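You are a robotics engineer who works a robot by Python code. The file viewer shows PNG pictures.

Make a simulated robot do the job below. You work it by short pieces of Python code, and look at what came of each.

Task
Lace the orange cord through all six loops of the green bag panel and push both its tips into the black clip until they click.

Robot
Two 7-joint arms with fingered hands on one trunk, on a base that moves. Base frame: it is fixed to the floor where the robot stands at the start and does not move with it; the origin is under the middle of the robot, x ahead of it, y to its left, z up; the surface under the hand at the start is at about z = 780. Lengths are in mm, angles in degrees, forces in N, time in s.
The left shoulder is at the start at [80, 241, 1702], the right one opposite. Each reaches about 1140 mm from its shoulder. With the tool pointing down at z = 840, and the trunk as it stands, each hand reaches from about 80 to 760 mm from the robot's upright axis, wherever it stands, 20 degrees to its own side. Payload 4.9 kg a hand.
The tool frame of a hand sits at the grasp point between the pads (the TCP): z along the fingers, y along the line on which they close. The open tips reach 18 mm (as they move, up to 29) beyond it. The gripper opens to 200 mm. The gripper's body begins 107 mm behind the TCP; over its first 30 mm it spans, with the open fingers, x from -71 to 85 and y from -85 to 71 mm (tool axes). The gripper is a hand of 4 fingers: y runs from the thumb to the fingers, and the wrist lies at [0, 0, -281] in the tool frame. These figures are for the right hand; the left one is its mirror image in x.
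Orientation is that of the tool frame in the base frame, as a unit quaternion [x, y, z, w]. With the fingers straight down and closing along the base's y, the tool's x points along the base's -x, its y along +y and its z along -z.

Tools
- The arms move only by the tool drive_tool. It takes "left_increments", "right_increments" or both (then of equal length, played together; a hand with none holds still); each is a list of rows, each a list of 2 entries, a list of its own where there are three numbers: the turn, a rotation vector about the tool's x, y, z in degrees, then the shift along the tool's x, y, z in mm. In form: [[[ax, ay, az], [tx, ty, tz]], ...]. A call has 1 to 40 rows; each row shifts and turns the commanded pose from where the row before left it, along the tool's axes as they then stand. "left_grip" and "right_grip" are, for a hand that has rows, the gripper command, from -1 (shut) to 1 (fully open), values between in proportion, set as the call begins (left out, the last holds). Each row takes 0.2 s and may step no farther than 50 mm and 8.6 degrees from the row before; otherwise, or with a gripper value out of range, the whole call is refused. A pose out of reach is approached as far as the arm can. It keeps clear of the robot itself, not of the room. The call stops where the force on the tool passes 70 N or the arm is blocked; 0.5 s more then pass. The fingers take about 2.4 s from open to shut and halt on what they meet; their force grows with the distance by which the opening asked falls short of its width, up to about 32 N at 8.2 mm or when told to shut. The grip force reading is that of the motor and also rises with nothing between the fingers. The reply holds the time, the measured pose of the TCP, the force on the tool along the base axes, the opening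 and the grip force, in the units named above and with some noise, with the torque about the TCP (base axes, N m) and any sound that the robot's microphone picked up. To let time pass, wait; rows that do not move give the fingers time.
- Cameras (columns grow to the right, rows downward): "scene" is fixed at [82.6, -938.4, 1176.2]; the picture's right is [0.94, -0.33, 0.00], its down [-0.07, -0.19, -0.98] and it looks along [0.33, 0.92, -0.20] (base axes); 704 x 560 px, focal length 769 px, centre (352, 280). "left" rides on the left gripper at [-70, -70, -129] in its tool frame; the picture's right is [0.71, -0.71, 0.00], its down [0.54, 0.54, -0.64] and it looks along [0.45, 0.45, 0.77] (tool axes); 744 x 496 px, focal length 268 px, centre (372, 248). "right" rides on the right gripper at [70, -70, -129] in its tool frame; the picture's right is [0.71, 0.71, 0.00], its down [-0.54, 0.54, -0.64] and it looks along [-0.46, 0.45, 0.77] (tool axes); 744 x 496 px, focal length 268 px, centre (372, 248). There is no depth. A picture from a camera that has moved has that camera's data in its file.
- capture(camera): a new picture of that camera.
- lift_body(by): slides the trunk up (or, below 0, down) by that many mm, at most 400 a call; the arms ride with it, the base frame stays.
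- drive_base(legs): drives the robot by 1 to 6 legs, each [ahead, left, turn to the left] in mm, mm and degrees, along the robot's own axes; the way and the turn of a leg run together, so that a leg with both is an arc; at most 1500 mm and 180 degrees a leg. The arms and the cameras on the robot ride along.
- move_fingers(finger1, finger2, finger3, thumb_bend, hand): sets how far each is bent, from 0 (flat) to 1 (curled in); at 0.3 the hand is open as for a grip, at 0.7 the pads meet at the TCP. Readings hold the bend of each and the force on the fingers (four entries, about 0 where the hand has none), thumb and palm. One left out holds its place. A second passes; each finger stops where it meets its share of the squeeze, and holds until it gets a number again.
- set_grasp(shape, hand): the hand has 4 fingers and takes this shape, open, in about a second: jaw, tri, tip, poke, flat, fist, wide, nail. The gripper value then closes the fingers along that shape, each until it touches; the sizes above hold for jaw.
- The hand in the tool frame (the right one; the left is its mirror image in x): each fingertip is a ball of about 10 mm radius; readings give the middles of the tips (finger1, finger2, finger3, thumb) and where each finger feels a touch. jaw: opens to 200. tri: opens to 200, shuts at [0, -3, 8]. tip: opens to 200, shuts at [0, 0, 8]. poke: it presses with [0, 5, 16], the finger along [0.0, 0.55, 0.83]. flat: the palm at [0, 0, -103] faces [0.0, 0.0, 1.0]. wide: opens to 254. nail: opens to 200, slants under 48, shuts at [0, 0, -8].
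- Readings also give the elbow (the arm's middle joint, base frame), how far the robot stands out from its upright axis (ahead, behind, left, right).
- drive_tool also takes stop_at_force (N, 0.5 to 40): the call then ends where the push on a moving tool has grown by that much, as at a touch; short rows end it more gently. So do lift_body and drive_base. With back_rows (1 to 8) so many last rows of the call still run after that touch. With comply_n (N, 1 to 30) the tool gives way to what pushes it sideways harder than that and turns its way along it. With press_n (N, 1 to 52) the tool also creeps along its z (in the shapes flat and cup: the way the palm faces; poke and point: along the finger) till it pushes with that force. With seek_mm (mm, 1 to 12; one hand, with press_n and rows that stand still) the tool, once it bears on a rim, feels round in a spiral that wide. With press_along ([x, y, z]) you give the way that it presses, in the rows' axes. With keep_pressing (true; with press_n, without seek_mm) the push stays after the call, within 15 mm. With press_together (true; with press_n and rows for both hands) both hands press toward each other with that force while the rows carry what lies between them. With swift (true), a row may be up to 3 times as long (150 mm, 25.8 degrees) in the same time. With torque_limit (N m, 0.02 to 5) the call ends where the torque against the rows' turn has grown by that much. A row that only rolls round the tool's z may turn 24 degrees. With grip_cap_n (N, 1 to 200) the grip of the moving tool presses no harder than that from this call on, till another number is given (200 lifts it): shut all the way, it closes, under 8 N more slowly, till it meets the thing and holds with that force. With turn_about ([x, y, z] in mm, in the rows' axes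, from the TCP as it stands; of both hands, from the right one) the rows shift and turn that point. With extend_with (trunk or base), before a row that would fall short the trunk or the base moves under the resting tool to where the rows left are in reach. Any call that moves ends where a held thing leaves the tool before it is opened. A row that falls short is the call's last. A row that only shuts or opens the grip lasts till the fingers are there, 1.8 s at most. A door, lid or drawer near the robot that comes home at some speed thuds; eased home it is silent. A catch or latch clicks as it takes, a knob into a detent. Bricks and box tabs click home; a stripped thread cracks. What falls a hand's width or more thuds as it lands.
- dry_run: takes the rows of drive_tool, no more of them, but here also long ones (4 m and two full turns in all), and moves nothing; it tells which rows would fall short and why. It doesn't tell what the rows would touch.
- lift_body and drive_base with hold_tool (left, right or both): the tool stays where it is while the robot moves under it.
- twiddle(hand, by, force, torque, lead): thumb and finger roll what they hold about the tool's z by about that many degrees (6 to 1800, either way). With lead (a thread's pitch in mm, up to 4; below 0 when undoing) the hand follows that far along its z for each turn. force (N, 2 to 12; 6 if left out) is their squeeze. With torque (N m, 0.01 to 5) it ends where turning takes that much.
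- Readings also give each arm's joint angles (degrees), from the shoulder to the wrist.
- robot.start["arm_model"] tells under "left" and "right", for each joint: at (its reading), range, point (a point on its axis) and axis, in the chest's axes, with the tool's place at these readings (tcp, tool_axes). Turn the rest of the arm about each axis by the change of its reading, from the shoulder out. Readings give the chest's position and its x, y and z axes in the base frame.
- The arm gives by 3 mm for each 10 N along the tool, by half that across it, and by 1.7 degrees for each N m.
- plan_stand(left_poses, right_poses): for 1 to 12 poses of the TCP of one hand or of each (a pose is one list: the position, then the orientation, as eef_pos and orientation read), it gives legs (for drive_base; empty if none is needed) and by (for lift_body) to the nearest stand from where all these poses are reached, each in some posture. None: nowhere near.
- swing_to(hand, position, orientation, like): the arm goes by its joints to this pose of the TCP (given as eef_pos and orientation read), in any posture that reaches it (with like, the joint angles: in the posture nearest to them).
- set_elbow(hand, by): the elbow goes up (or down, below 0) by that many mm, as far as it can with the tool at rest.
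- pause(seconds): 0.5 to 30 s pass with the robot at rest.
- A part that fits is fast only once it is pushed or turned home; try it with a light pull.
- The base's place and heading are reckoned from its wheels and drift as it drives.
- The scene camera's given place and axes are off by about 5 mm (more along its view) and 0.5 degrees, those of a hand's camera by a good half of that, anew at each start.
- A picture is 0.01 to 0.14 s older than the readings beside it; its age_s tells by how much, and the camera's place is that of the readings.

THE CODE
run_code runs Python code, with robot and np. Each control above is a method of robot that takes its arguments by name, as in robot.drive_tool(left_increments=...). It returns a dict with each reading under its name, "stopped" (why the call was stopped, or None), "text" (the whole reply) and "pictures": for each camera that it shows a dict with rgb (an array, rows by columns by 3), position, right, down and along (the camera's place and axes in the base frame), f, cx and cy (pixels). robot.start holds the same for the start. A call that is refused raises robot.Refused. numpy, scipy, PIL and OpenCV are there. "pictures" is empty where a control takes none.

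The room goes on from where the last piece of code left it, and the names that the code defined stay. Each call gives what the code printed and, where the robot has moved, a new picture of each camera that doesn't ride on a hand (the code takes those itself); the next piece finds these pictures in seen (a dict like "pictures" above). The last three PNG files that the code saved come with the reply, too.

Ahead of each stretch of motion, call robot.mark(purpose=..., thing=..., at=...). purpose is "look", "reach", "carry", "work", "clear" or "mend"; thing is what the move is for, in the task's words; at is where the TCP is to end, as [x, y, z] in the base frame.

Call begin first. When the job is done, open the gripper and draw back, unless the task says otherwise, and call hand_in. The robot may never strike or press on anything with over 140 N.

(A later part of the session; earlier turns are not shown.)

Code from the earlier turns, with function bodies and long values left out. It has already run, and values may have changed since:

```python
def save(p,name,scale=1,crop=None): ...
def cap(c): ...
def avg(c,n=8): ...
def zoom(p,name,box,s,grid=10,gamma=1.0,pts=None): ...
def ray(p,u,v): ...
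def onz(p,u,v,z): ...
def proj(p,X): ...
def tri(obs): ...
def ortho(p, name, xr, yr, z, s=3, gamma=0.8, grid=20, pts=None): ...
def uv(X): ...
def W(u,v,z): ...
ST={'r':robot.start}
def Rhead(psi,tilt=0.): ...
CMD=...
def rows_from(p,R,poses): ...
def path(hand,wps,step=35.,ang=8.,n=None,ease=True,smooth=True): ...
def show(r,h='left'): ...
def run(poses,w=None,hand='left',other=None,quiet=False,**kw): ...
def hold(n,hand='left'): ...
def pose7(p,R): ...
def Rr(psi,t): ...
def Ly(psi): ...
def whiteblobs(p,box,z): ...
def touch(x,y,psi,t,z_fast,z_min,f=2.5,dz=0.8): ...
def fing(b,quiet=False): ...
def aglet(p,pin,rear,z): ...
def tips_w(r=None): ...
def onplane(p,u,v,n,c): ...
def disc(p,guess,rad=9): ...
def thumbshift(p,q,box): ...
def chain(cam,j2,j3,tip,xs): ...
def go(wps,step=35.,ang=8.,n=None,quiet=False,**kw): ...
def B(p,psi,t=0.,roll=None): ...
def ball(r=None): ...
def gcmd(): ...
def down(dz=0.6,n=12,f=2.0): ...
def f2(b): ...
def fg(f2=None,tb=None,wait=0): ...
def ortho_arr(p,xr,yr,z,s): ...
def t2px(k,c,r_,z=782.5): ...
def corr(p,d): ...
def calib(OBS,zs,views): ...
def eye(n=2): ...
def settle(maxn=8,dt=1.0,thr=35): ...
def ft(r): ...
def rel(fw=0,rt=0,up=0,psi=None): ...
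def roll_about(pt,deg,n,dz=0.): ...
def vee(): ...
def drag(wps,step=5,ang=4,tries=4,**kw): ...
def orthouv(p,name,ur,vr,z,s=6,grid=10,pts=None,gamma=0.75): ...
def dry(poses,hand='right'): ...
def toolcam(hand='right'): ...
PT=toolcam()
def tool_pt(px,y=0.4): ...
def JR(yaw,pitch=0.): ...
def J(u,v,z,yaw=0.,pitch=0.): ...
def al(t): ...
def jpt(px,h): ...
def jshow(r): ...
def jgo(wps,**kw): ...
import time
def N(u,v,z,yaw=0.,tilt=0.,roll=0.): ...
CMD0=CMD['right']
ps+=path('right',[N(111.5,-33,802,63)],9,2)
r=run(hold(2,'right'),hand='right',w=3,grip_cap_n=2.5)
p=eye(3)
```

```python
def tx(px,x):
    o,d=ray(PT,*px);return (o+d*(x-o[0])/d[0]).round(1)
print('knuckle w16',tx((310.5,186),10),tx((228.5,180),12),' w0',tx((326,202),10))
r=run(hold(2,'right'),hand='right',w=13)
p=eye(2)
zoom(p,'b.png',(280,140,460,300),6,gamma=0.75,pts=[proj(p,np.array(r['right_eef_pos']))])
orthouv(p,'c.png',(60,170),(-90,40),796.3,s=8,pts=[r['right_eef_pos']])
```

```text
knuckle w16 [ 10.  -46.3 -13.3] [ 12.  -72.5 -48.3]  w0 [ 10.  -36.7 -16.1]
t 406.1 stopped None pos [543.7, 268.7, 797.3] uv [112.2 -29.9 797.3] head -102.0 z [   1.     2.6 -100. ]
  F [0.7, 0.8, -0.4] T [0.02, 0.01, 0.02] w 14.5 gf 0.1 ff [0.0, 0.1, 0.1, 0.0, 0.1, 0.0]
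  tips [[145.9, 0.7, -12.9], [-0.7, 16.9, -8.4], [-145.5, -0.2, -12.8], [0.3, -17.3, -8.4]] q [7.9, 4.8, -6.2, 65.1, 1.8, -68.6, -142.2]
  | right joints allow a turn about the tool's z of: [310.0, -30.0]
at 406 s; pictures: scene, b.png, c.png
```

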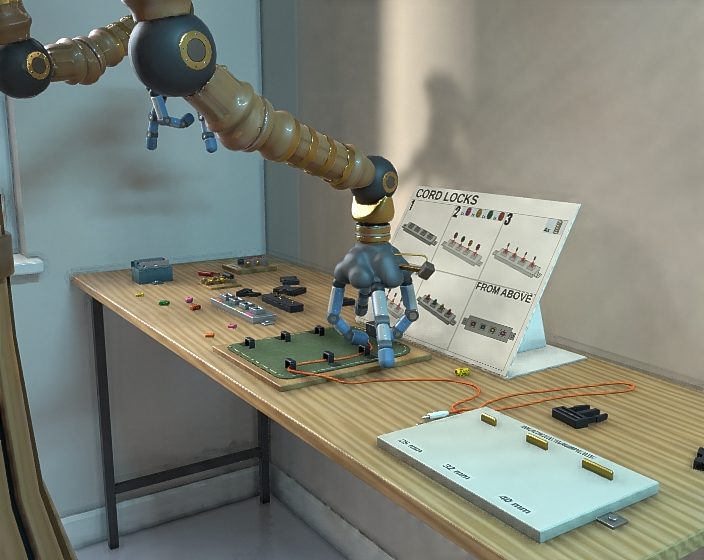

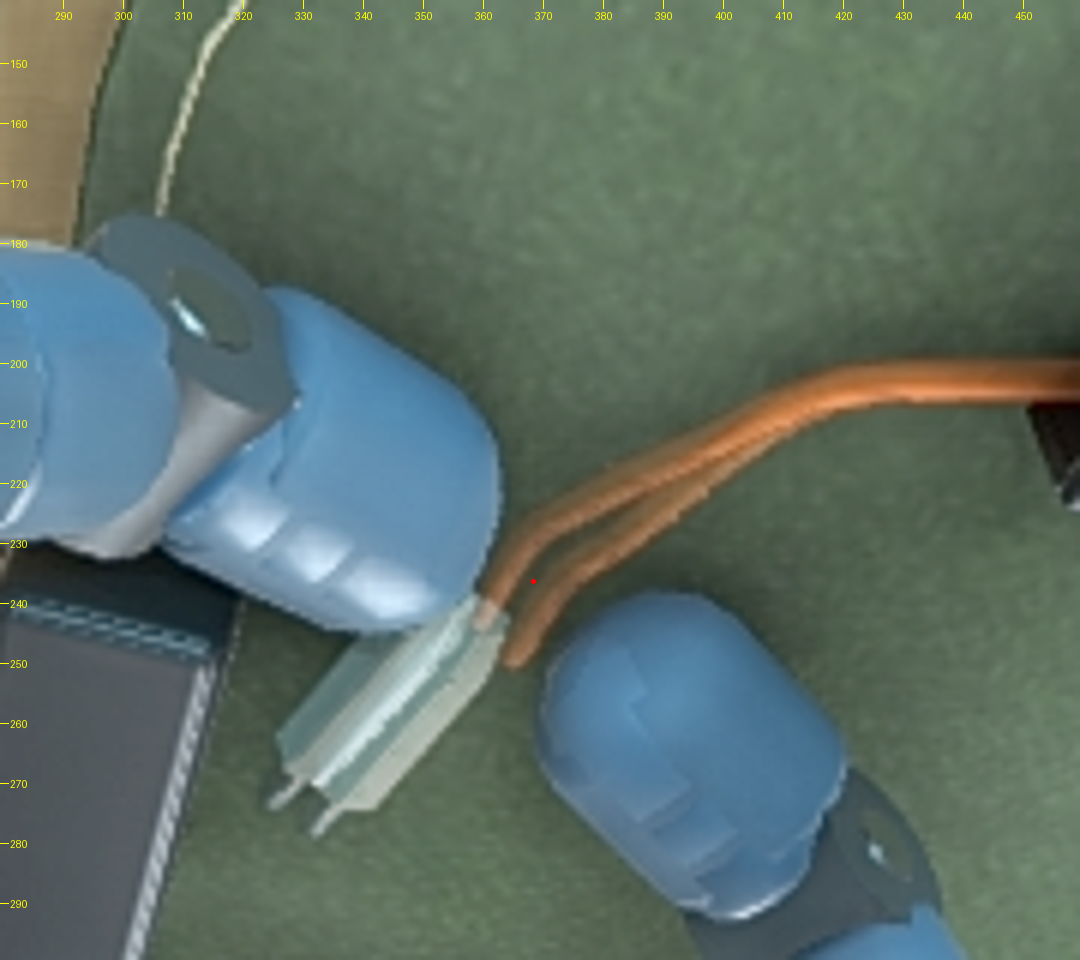

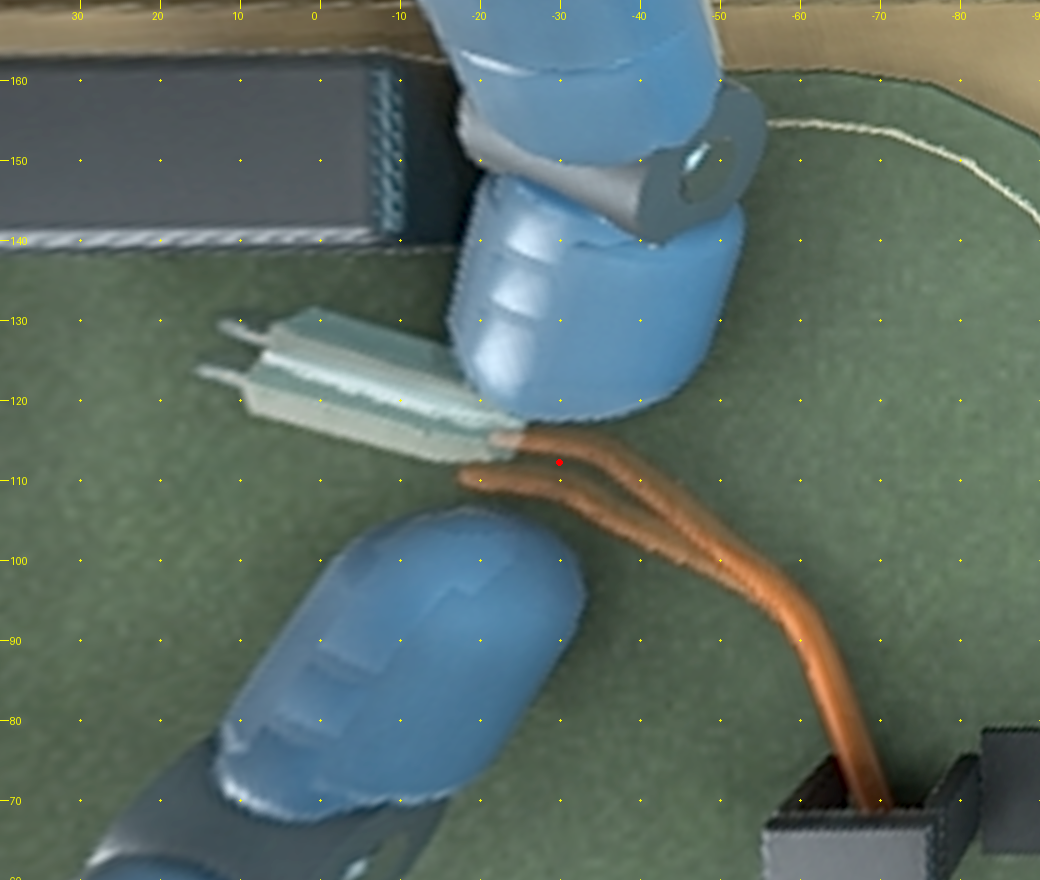

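```python
robot.mark(purpose='mend',thing='first tip of the orange cord',at=W(77,-22,794).tolist())
r=go([N(112.3,-31,793.3,64,2.0)],step=2.5,ang=1)
r=go([N(95,-32,793.6,69,2.0),N(80,-28,793.6,76,2.0),N(77,-22,793.6,80,2.0)],step=5,ang=2.5)
p=eye(1)
save(p,'a.png',2)
orthouv(p,'c.png',(30,150),(-90,50),796.3,s=7,pts=[r['right_eef_pos']])
```

```text
t 407.1 stopped None pos [545.6, 269.6, 795.0] uv [114.2 -29.5 795. ] head -102.0 z [   1.     2.6 -100. ]
  F [-0.3, 0.3, 1.1] T [0.03, 0.03, 0.0] w 14.6 gf 0.0 ff [0.0, 1.1, 0.1, 0.1, 0.5, 0.0]
  tips [[145.9, 0.7, -12.9], [0.0, 15.5, -7.6], [-145.5, -0.2, -12.8], [0.3, -17.3, -8.4]] q [7.9, 5.2, -6.2, 64.2, 1.8, -67.9, -142.2]
  | right_touch: [-, [0.2, 16.5, 0.6], -, [-0.3, -15.8, 1.1]]
  | right joints allow a turn about the tool's z of: [310.0, -30.0]
  ball [545.6 269.6 795. ] uv [114.2 -29.5 795. ] bend [0.0, 0.73, 0.0, 0.62]
t 409.4 stopped None pos [508.0, 268.6, 794.1] uv [ 77.6 -21.3 794.1] head -85.9 z [   0.     2.7 -100. ]
  F [0.8, -0.5, 3.1] T [0.01, -0.04, 0.01] w 13.3 gf 0.1 ff [0.0, 1.3, 0.1, 0.1, 1.4, 0.0]
  tips [[145.9, 0.7, -12.9], [1.7, 16.8, -7.5], [-145.5, -0.2, -12.8], [0.3, -16.2, -7.3]] q [7.6, 0.9, -7.2, 69.2, 1.7, -69.2, -156.8]
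  | right_touch: [-, [0.1, 16.0, 1.4], -, [1.5, -14.8, 1.4]]
  | right joints allow a turn about the tool's z of: [330.0, -10.0]
  ball [508.  268.6 794.1] uv [ 77.6 -21.3 794.1] bend [0.0, 0.73, 0.0, 0.62]
at 410 s; pictures: scene, a.png, c.png
```

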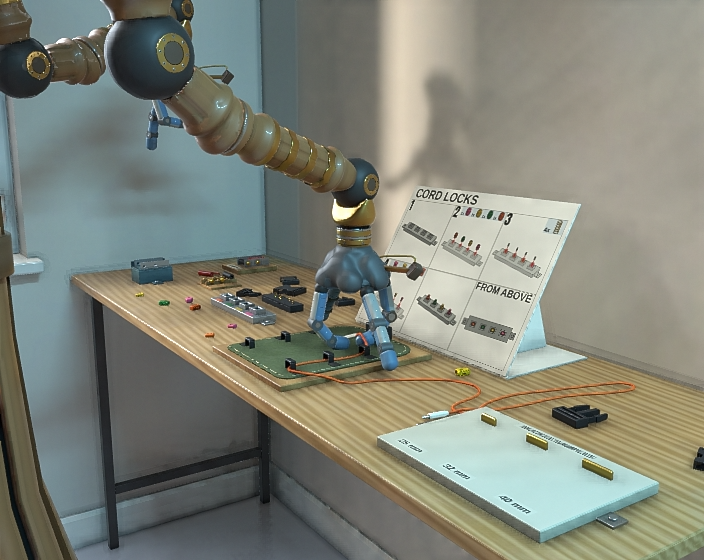

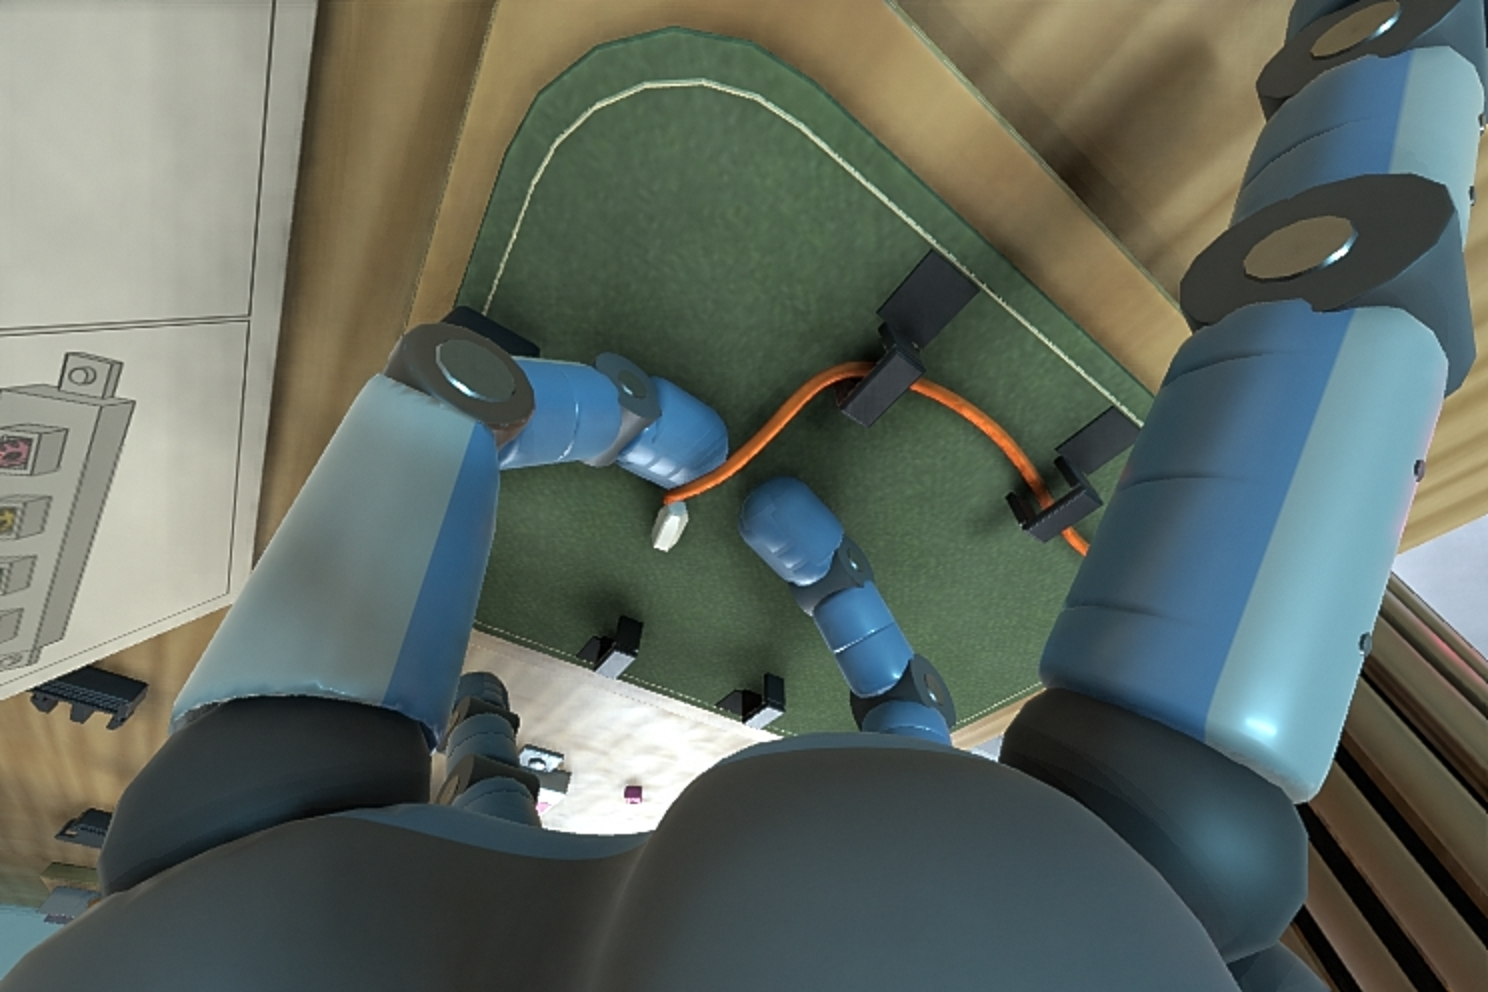

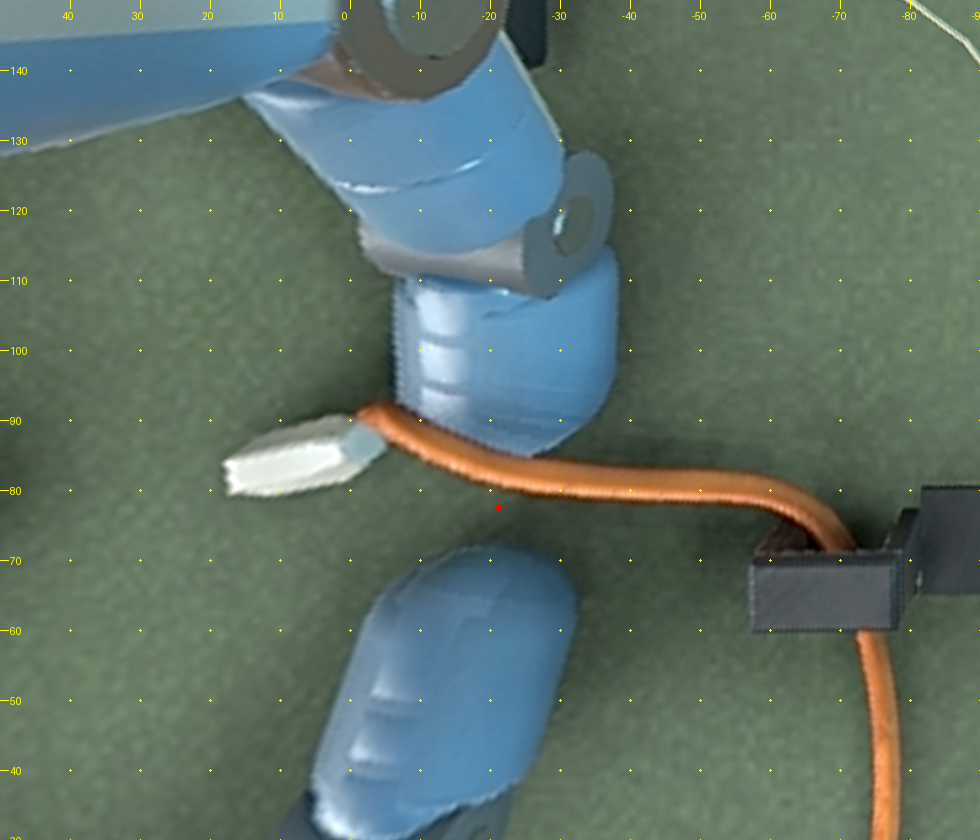

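```python
p=eye(1);time.sleep(0.6);p2=eye(2)
zoom(p,'a.png',(280,160,460,320),6,gamma=0.75)
zoom(p2,'b.png',(280,160,460,320),6,gamma=0.75)
s=avg('scene',6);zoom(s,'c.png',(310,305,410,375),12,gamma=0.75)
```

```text
at 412 s; pictures: a.png, b.png, c.png
```

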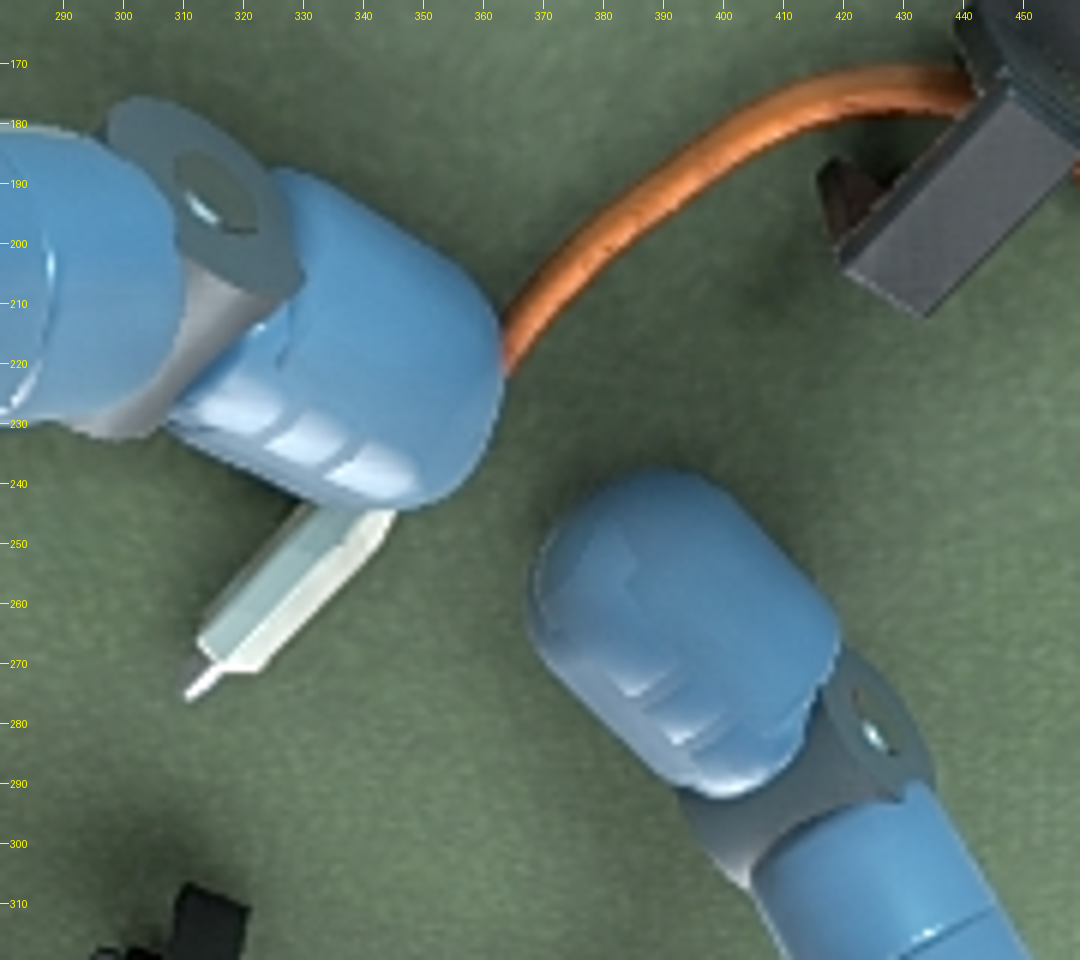

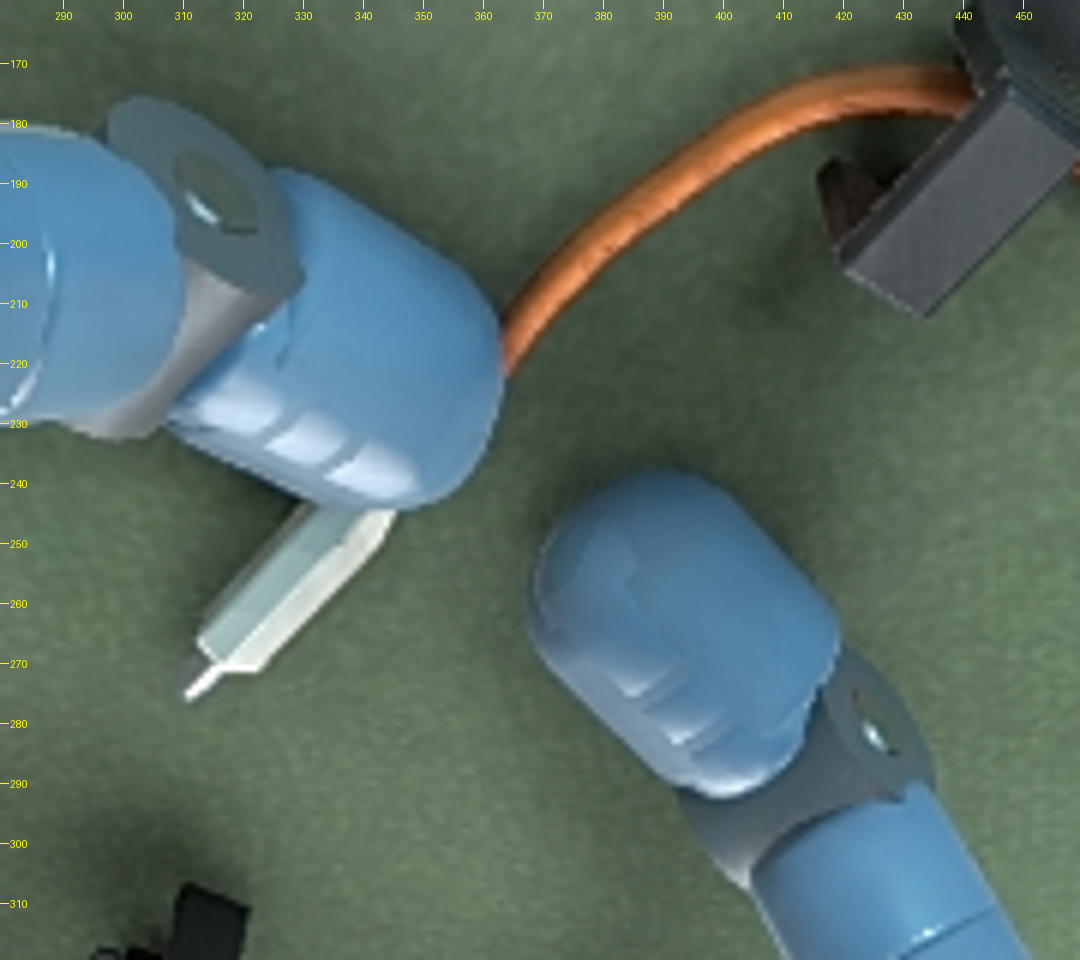

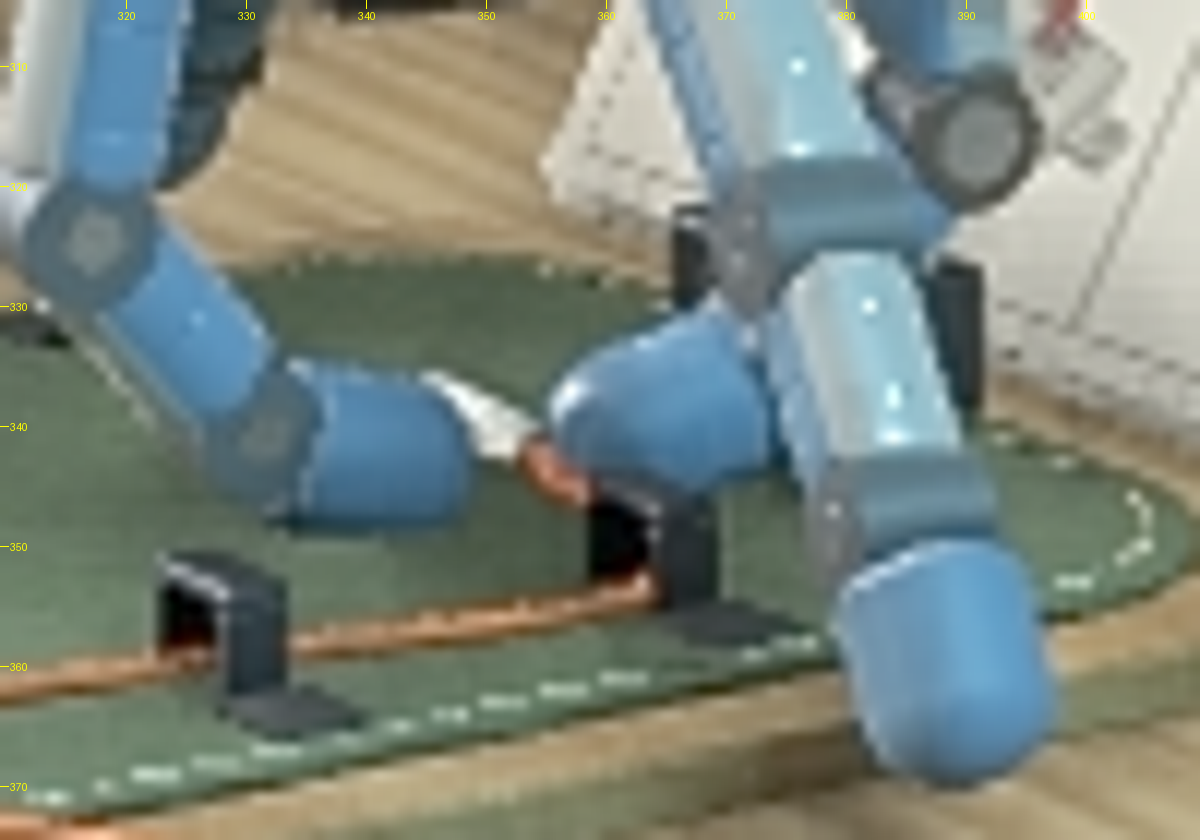

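```python
a,b=aglet(p2,(310.5,275.5),(341.5,241),796.3)
print(uv(onz(p2,317.5,269,796.3)),uv(onz(p2,337,244.5,796.3)))
orthouv(p2,'c.png',(30,150),(-90,50),796.3,s=7,pts=[ST['r']['right_eef_pos']])
```

```text
pin [509.7 318.1 796.3] rear [517.6 281.1 796.3] len 37.8 head 102.0 uv [ 91.4  26.3 796.3] [ 90.  -11.5 796.3]
[ 90.5  18.  796.3] [ 90.8  -7.6 796.3]
at 412 s; pictures: c.png
```

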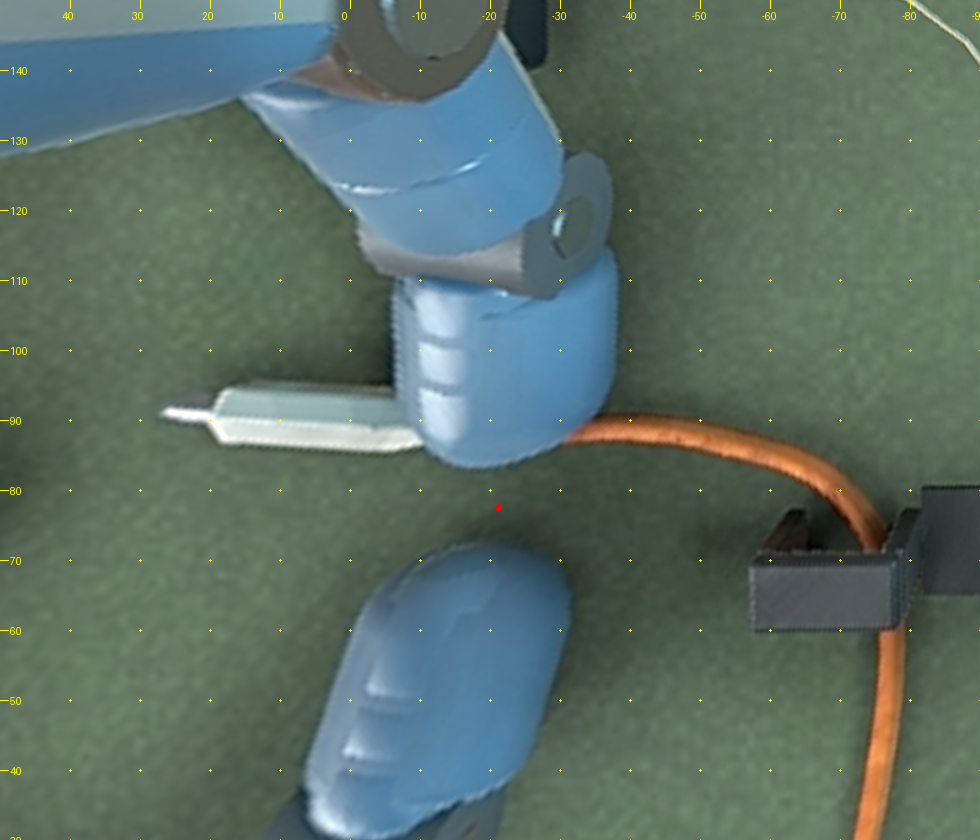

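```python
r=go([N(62,-23,793.6,86,2.0)],step=3,ang=2.5)
r=robot.pause(seconds=1.0);ST['r']=r
p=eye(1)
zoom(p,'a.png',(280,160,460,320),6,gamma=0.75)
orthouv(p,'c.png',(20,140),(-90,50),796.3,s=7,pts=[r['right_eef_pos']])
```

```text
t 413.4 stopped None pos [495.0, 265.0, 794.8] uv [ 64.1 -21.6 794.8] head -80.1 z [ -0.1   3.3 -99.9]
  F [1.0, 1.0, 3.9] T [-0.02, -0.02, -0.03] w 13.0 gf 0.0 ff [0.1, 1.8, 0.0, 0.0, 2.5, 0.0]
  tips [[145.9, 0.7, -12.9], [0.1, 16.3, -8.4], [-145.5, -0.2, -12.8], [0.3, -16.2, -7.3]] q [7.6, -1.0, -7.1, 71.2, 1.7, -69.3, -162.7]
  | right_touch: [-, [1.7, 14.5, 1.3], -, [3.5, -13.4, 1.6]]
  | right joints allow a turn about the tool's z of: [330.0, -10.0]
  ball [495.  265.  794.8] uv [ 64.1 -21.6 794.8] bend [0.0, 0.73, 0.0, 0.62]
at 414 s; pictures: scene, a.png, c.png
```

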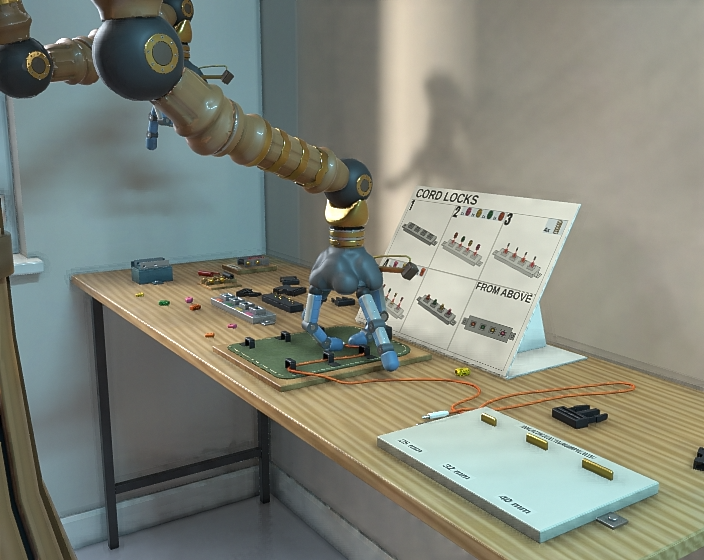

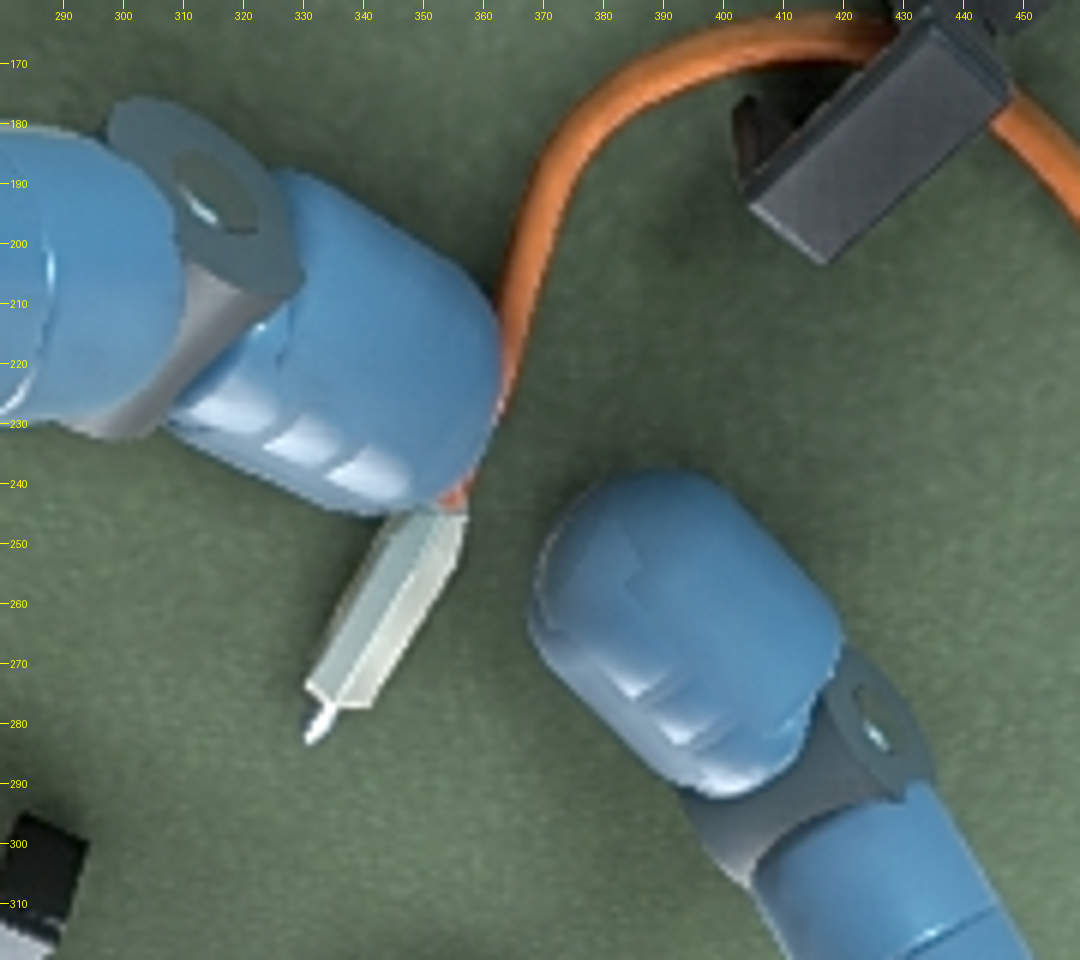

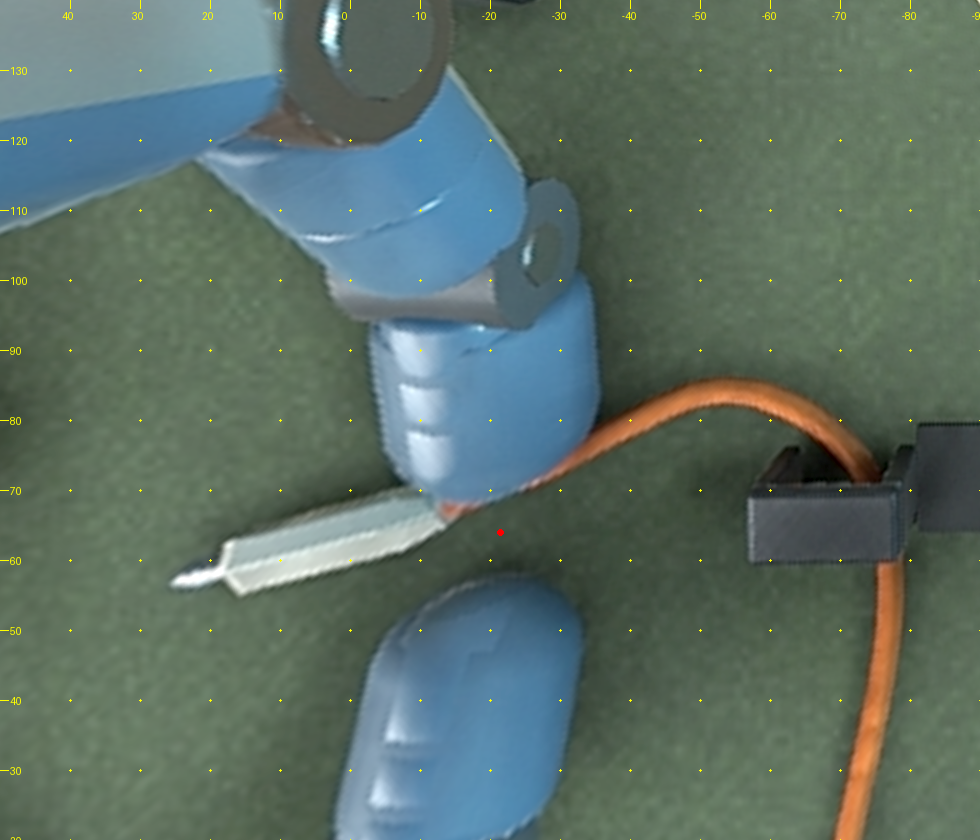

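```python
robot.mark(purpose='reach',thing='first tip of the orange cord',at=W(66,-2,795).tolist())
r=go([N(64.5,-20,794.8,87,2.3),N(65.5,-2.5,794.5,89,2.5)],step=4,ang=2.5,w=19)
p=eye(1)
zoom(p,'a.png',(280,160,460,320),6,gamma=0.75,pts=[proj(p,np.array(r['right_eef_pos'])+[0,0,1.5])])
time.sleep(0.5);p=eye(1)
orthouv(p,'c.png',(20,140),(-90,50),796.3,s=7,pts=[r['right_eef_pos']])
```

```text
t 416.2 stopped None pos [492.6, 285.9, 794.5] uv [ 66.9  -0.7 794.5] head -77.2 z [ -0.7   3.9 -99.9]
  F [0.2, 0.1, -0.1] T [-0.01, -0.02, 0.0] w 19.1 gf 0.0 ff [0.0, 0.0, 0.0, 0.0, 0.3, 0.0]
  tips [[145.9, 0.7, -12.9], [-0.4, 18.9, -7.9], [-145.5, -0.2, -12.8], [0.5, -18.7, -8.0]] q [6.4, 0.2, -8.3, 70.0, 2.5, -69.3, -163.4]
  | right_touch: [-, -, -, [2.4, -15.4, 2.8]]
  | right joints allow a turn about the tool's z of: [330.0, 0.0]
  ball [492.6 285.9 794.5] uv [ 66.9  -0.7 794.5] bend [0.0, 0.72, 0.0, 0.61]
at 416 s; pictures: scene, a.png, c.png
```

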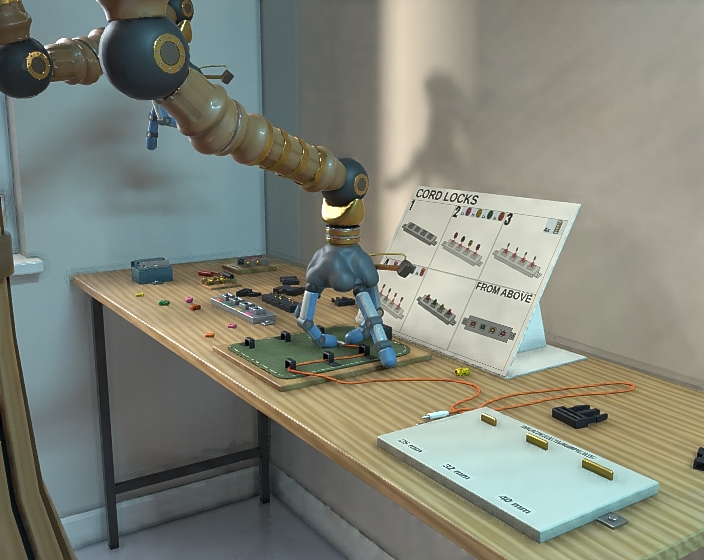

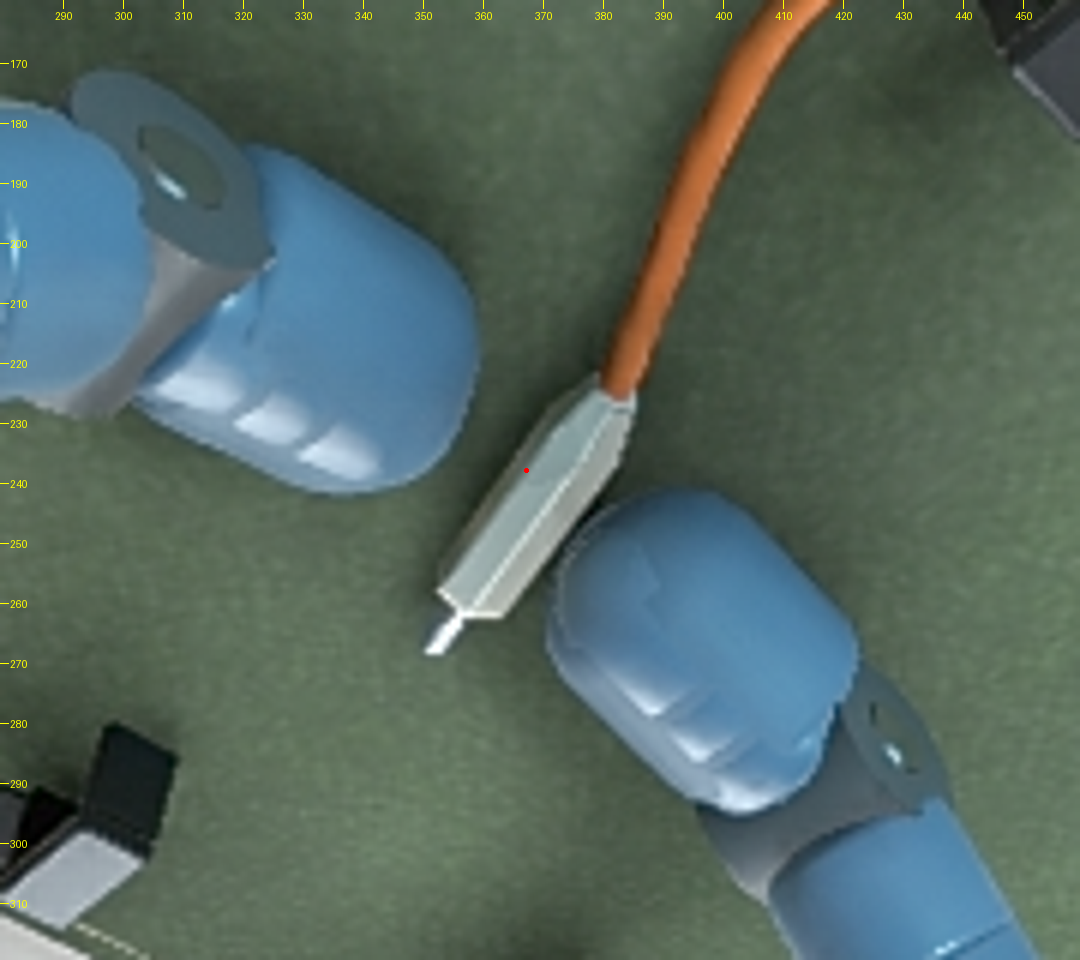

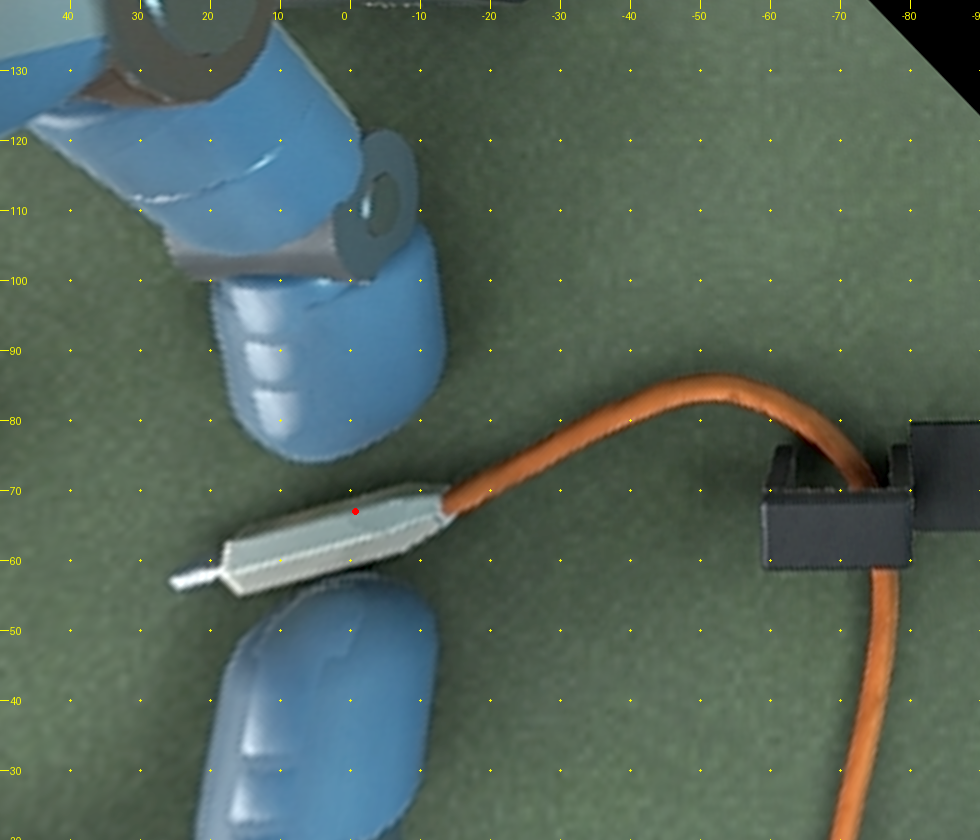

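```python
r=go([N(62.8,-4,795.0,90,2.3)],step=4,ang=2.5)
r=run(hold(3,'right'),hand='right',w=0,grip_cap_n=2.8)
p=eye(2)
zoom(p,'a.png',(280,160,460,320),6,gamma=0.75,pts=[proj(p,np.array(r['right_eef_pos']))])
```

```text
t 416.7 stopped None pos [489.0, 282.1, 796.2] uv [ 62.4  -3.5 796.2] head -76.3 z [ -0.9   4.  -99.9]
  F [0.2, 0.3, -0.4] T [0.02, 0.0, -0.01] w 19.1 gf 0.1 ff [0.0, 0.1, 0.0, 0.0, 0.0, 0.0]
  tips [[145.9, 0.7, -12.9], [-0.4, 18.9, -7.9], [-145.5, -0.2, -12.8], [0.5, -18.7, -8.0]] q [6.5, -0.3, -8.1, 70.6, 2.4, -69.5, -164.7]
  | right joints allow a turn about the tool's z of: [330.0, 0.0]
  ball [489.  282.1 796.2] uv [ 62.4  -3.5 796.2] bend [0.0, 0.72, 0.0, 0.61]
t 418.4 stopped None pos [489.2, 282.4, 796.4] uv [ 62.7  -3.3 796.4] head -76.3 z [ -0.9   4.  -99.9]
  F [0.7, 0.0, 2.0] T [0.02, -0.02, 0.02] w 0.9 gf 2.7 ff [0.1, 3.0, 0.0, 0.1, 3.2, 0.0]
  tips [[136.2, 0.4, -3.3], [0.9, 10.1, -8.0], [-132.9, -0.1, -2.8], [-0.3, -10.1, -8.1]] q [6.5, -0.3, -8.2, 70.6, 2.4, -69.5, -164.6]
  | right_touch: [-, [-1.3, 2.8, -3.1], -, [-0.2, -3.3, -3.6]]
  | right joints allow a turn about the tool's z of: [330.0, 0.0]
at 418 s; pictures: scene, a.png
```

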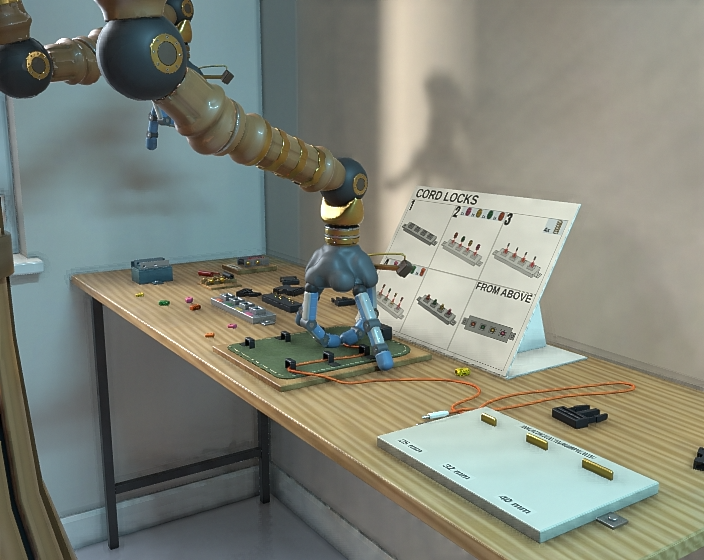

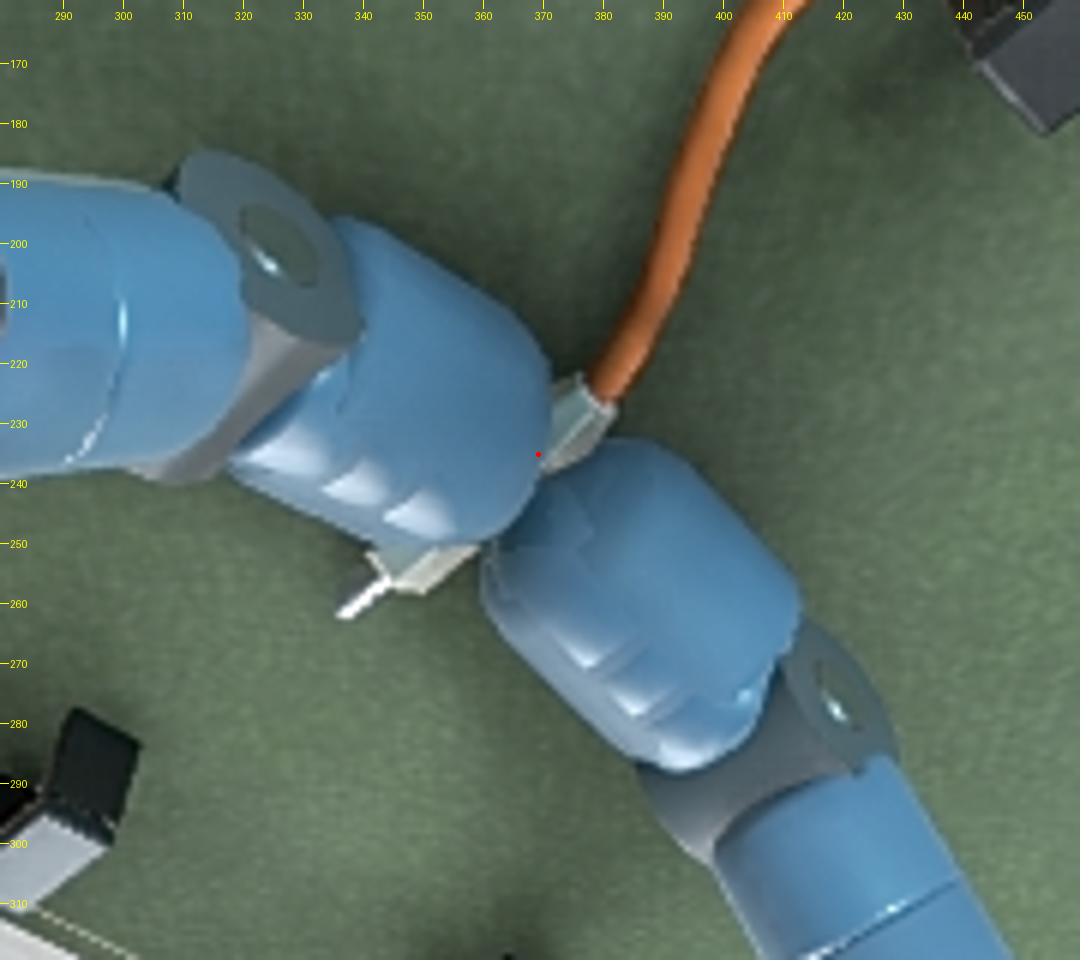

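```python
robot.mark(purpose='carry',thing='first tip of the orange cord',at=W(72,-16,820).tolist())
r=go([N(63.5,-5,805,88,2.3),N(72,-16,820,58,2.3)],step=5,ang=5)
r=robot.move_fingers(finger3=0.42,hand='right');ST['r']=r;ft(r);print(r['right_grip_force'],r.get('right_touch'))
p=eye(2)
zoom(p,'a.png',(280,160,460,320),6,gamma=0.75,pts=[proj(p,np.array(r['right_eef_pos']))])
```

```text
t 420.8 stopped None pos [502.0, 275.2, 820.8] uv [ 73.4 -13.4 820.8] head -107.8 z [  1.4   3.5 -99.9]
  F [0.5, 0.1, 0.1] T [0.0, -0.01, 0.02] w 0.6 gf 3.0 ff [0.1, 2.4, 0.1, 0.0, 2.3, 0.0]
  tips [[132.1, -0.2, -3.3], [0.9, 10.1, -8.0], [-132.9, -0.1, -2.8], [-0.3, -10.1, -8.1]] q [7.2, -1.6, -7.4, 75.8, 1.2, -72.5, -134.0]
  | right_touch: [-, [-1.3, 3.1, -2.5], -, [0.4, -3.6, -3.4]]
  | right joints allow a turn about the tool's z of: [300.0, -30.0]
  ball [502.  275.2 820.8] uv [ 73.4 -13.4 820.8] bend [0.15, 0.74, 0.14, 0.65]
421.8 None fingers [0.15, 0.74, 0.19, 0.65] [[132.1, -0.2, -3.3], [0.9, 10.1, -8.0], [-126.0, 0.3, 2.0], [-0.3, -10.1, -8.1]] [0.1, 2.1, 0.0, 0.0, 2.2, 0.1] 117.7
1.9 [None, [-1.1, 3.8, -3.4], None, [0.0, -2.0, -3.6]]
at 422 s; pictures: scene, a.png
```

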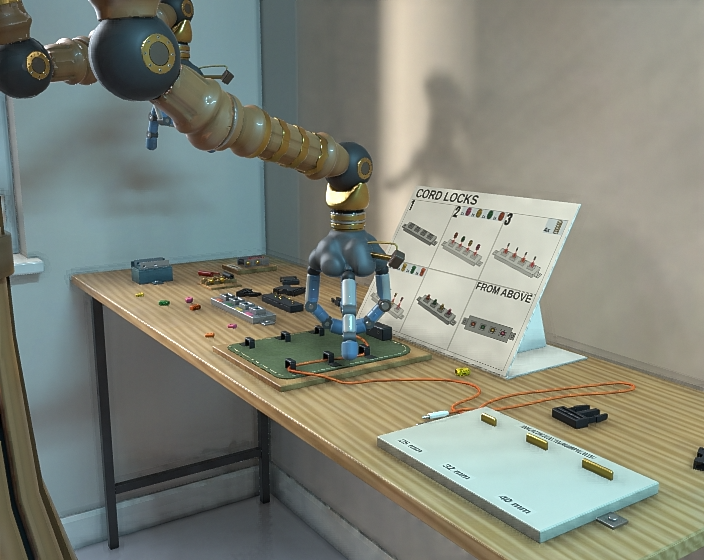

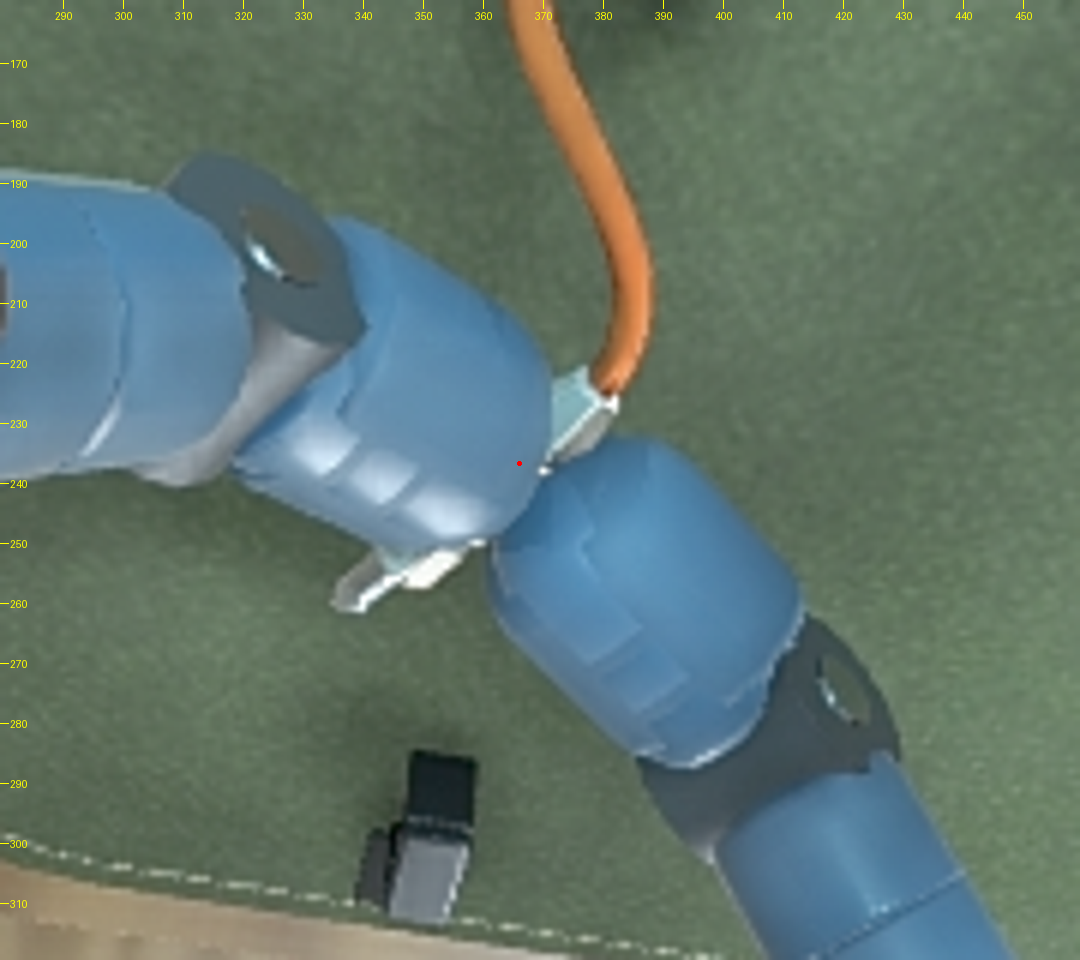

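```python
r=robot.pause(seconds=1.5);ST['r']=r;ft(r);print(r['right_grip_force'],r.get('right_touch'))
```

```text
423.3 None fingers [0.15, 0.74, 0.2, 0.65] [[132.1, -0.2, -3.3], [0.9, 10.1, -8.0], [-125.4, 0.5, 2.4], [-0.3, -10.1, -8.1]] [0.0, 2.1, 0.0, 0.0, 2.2, 0.0] 117.7
2.6 [None, [-1.2, 3.1, -2.8], None, [0.2, -1.7, -2.3]]
at 423 s; pictures: scene
```

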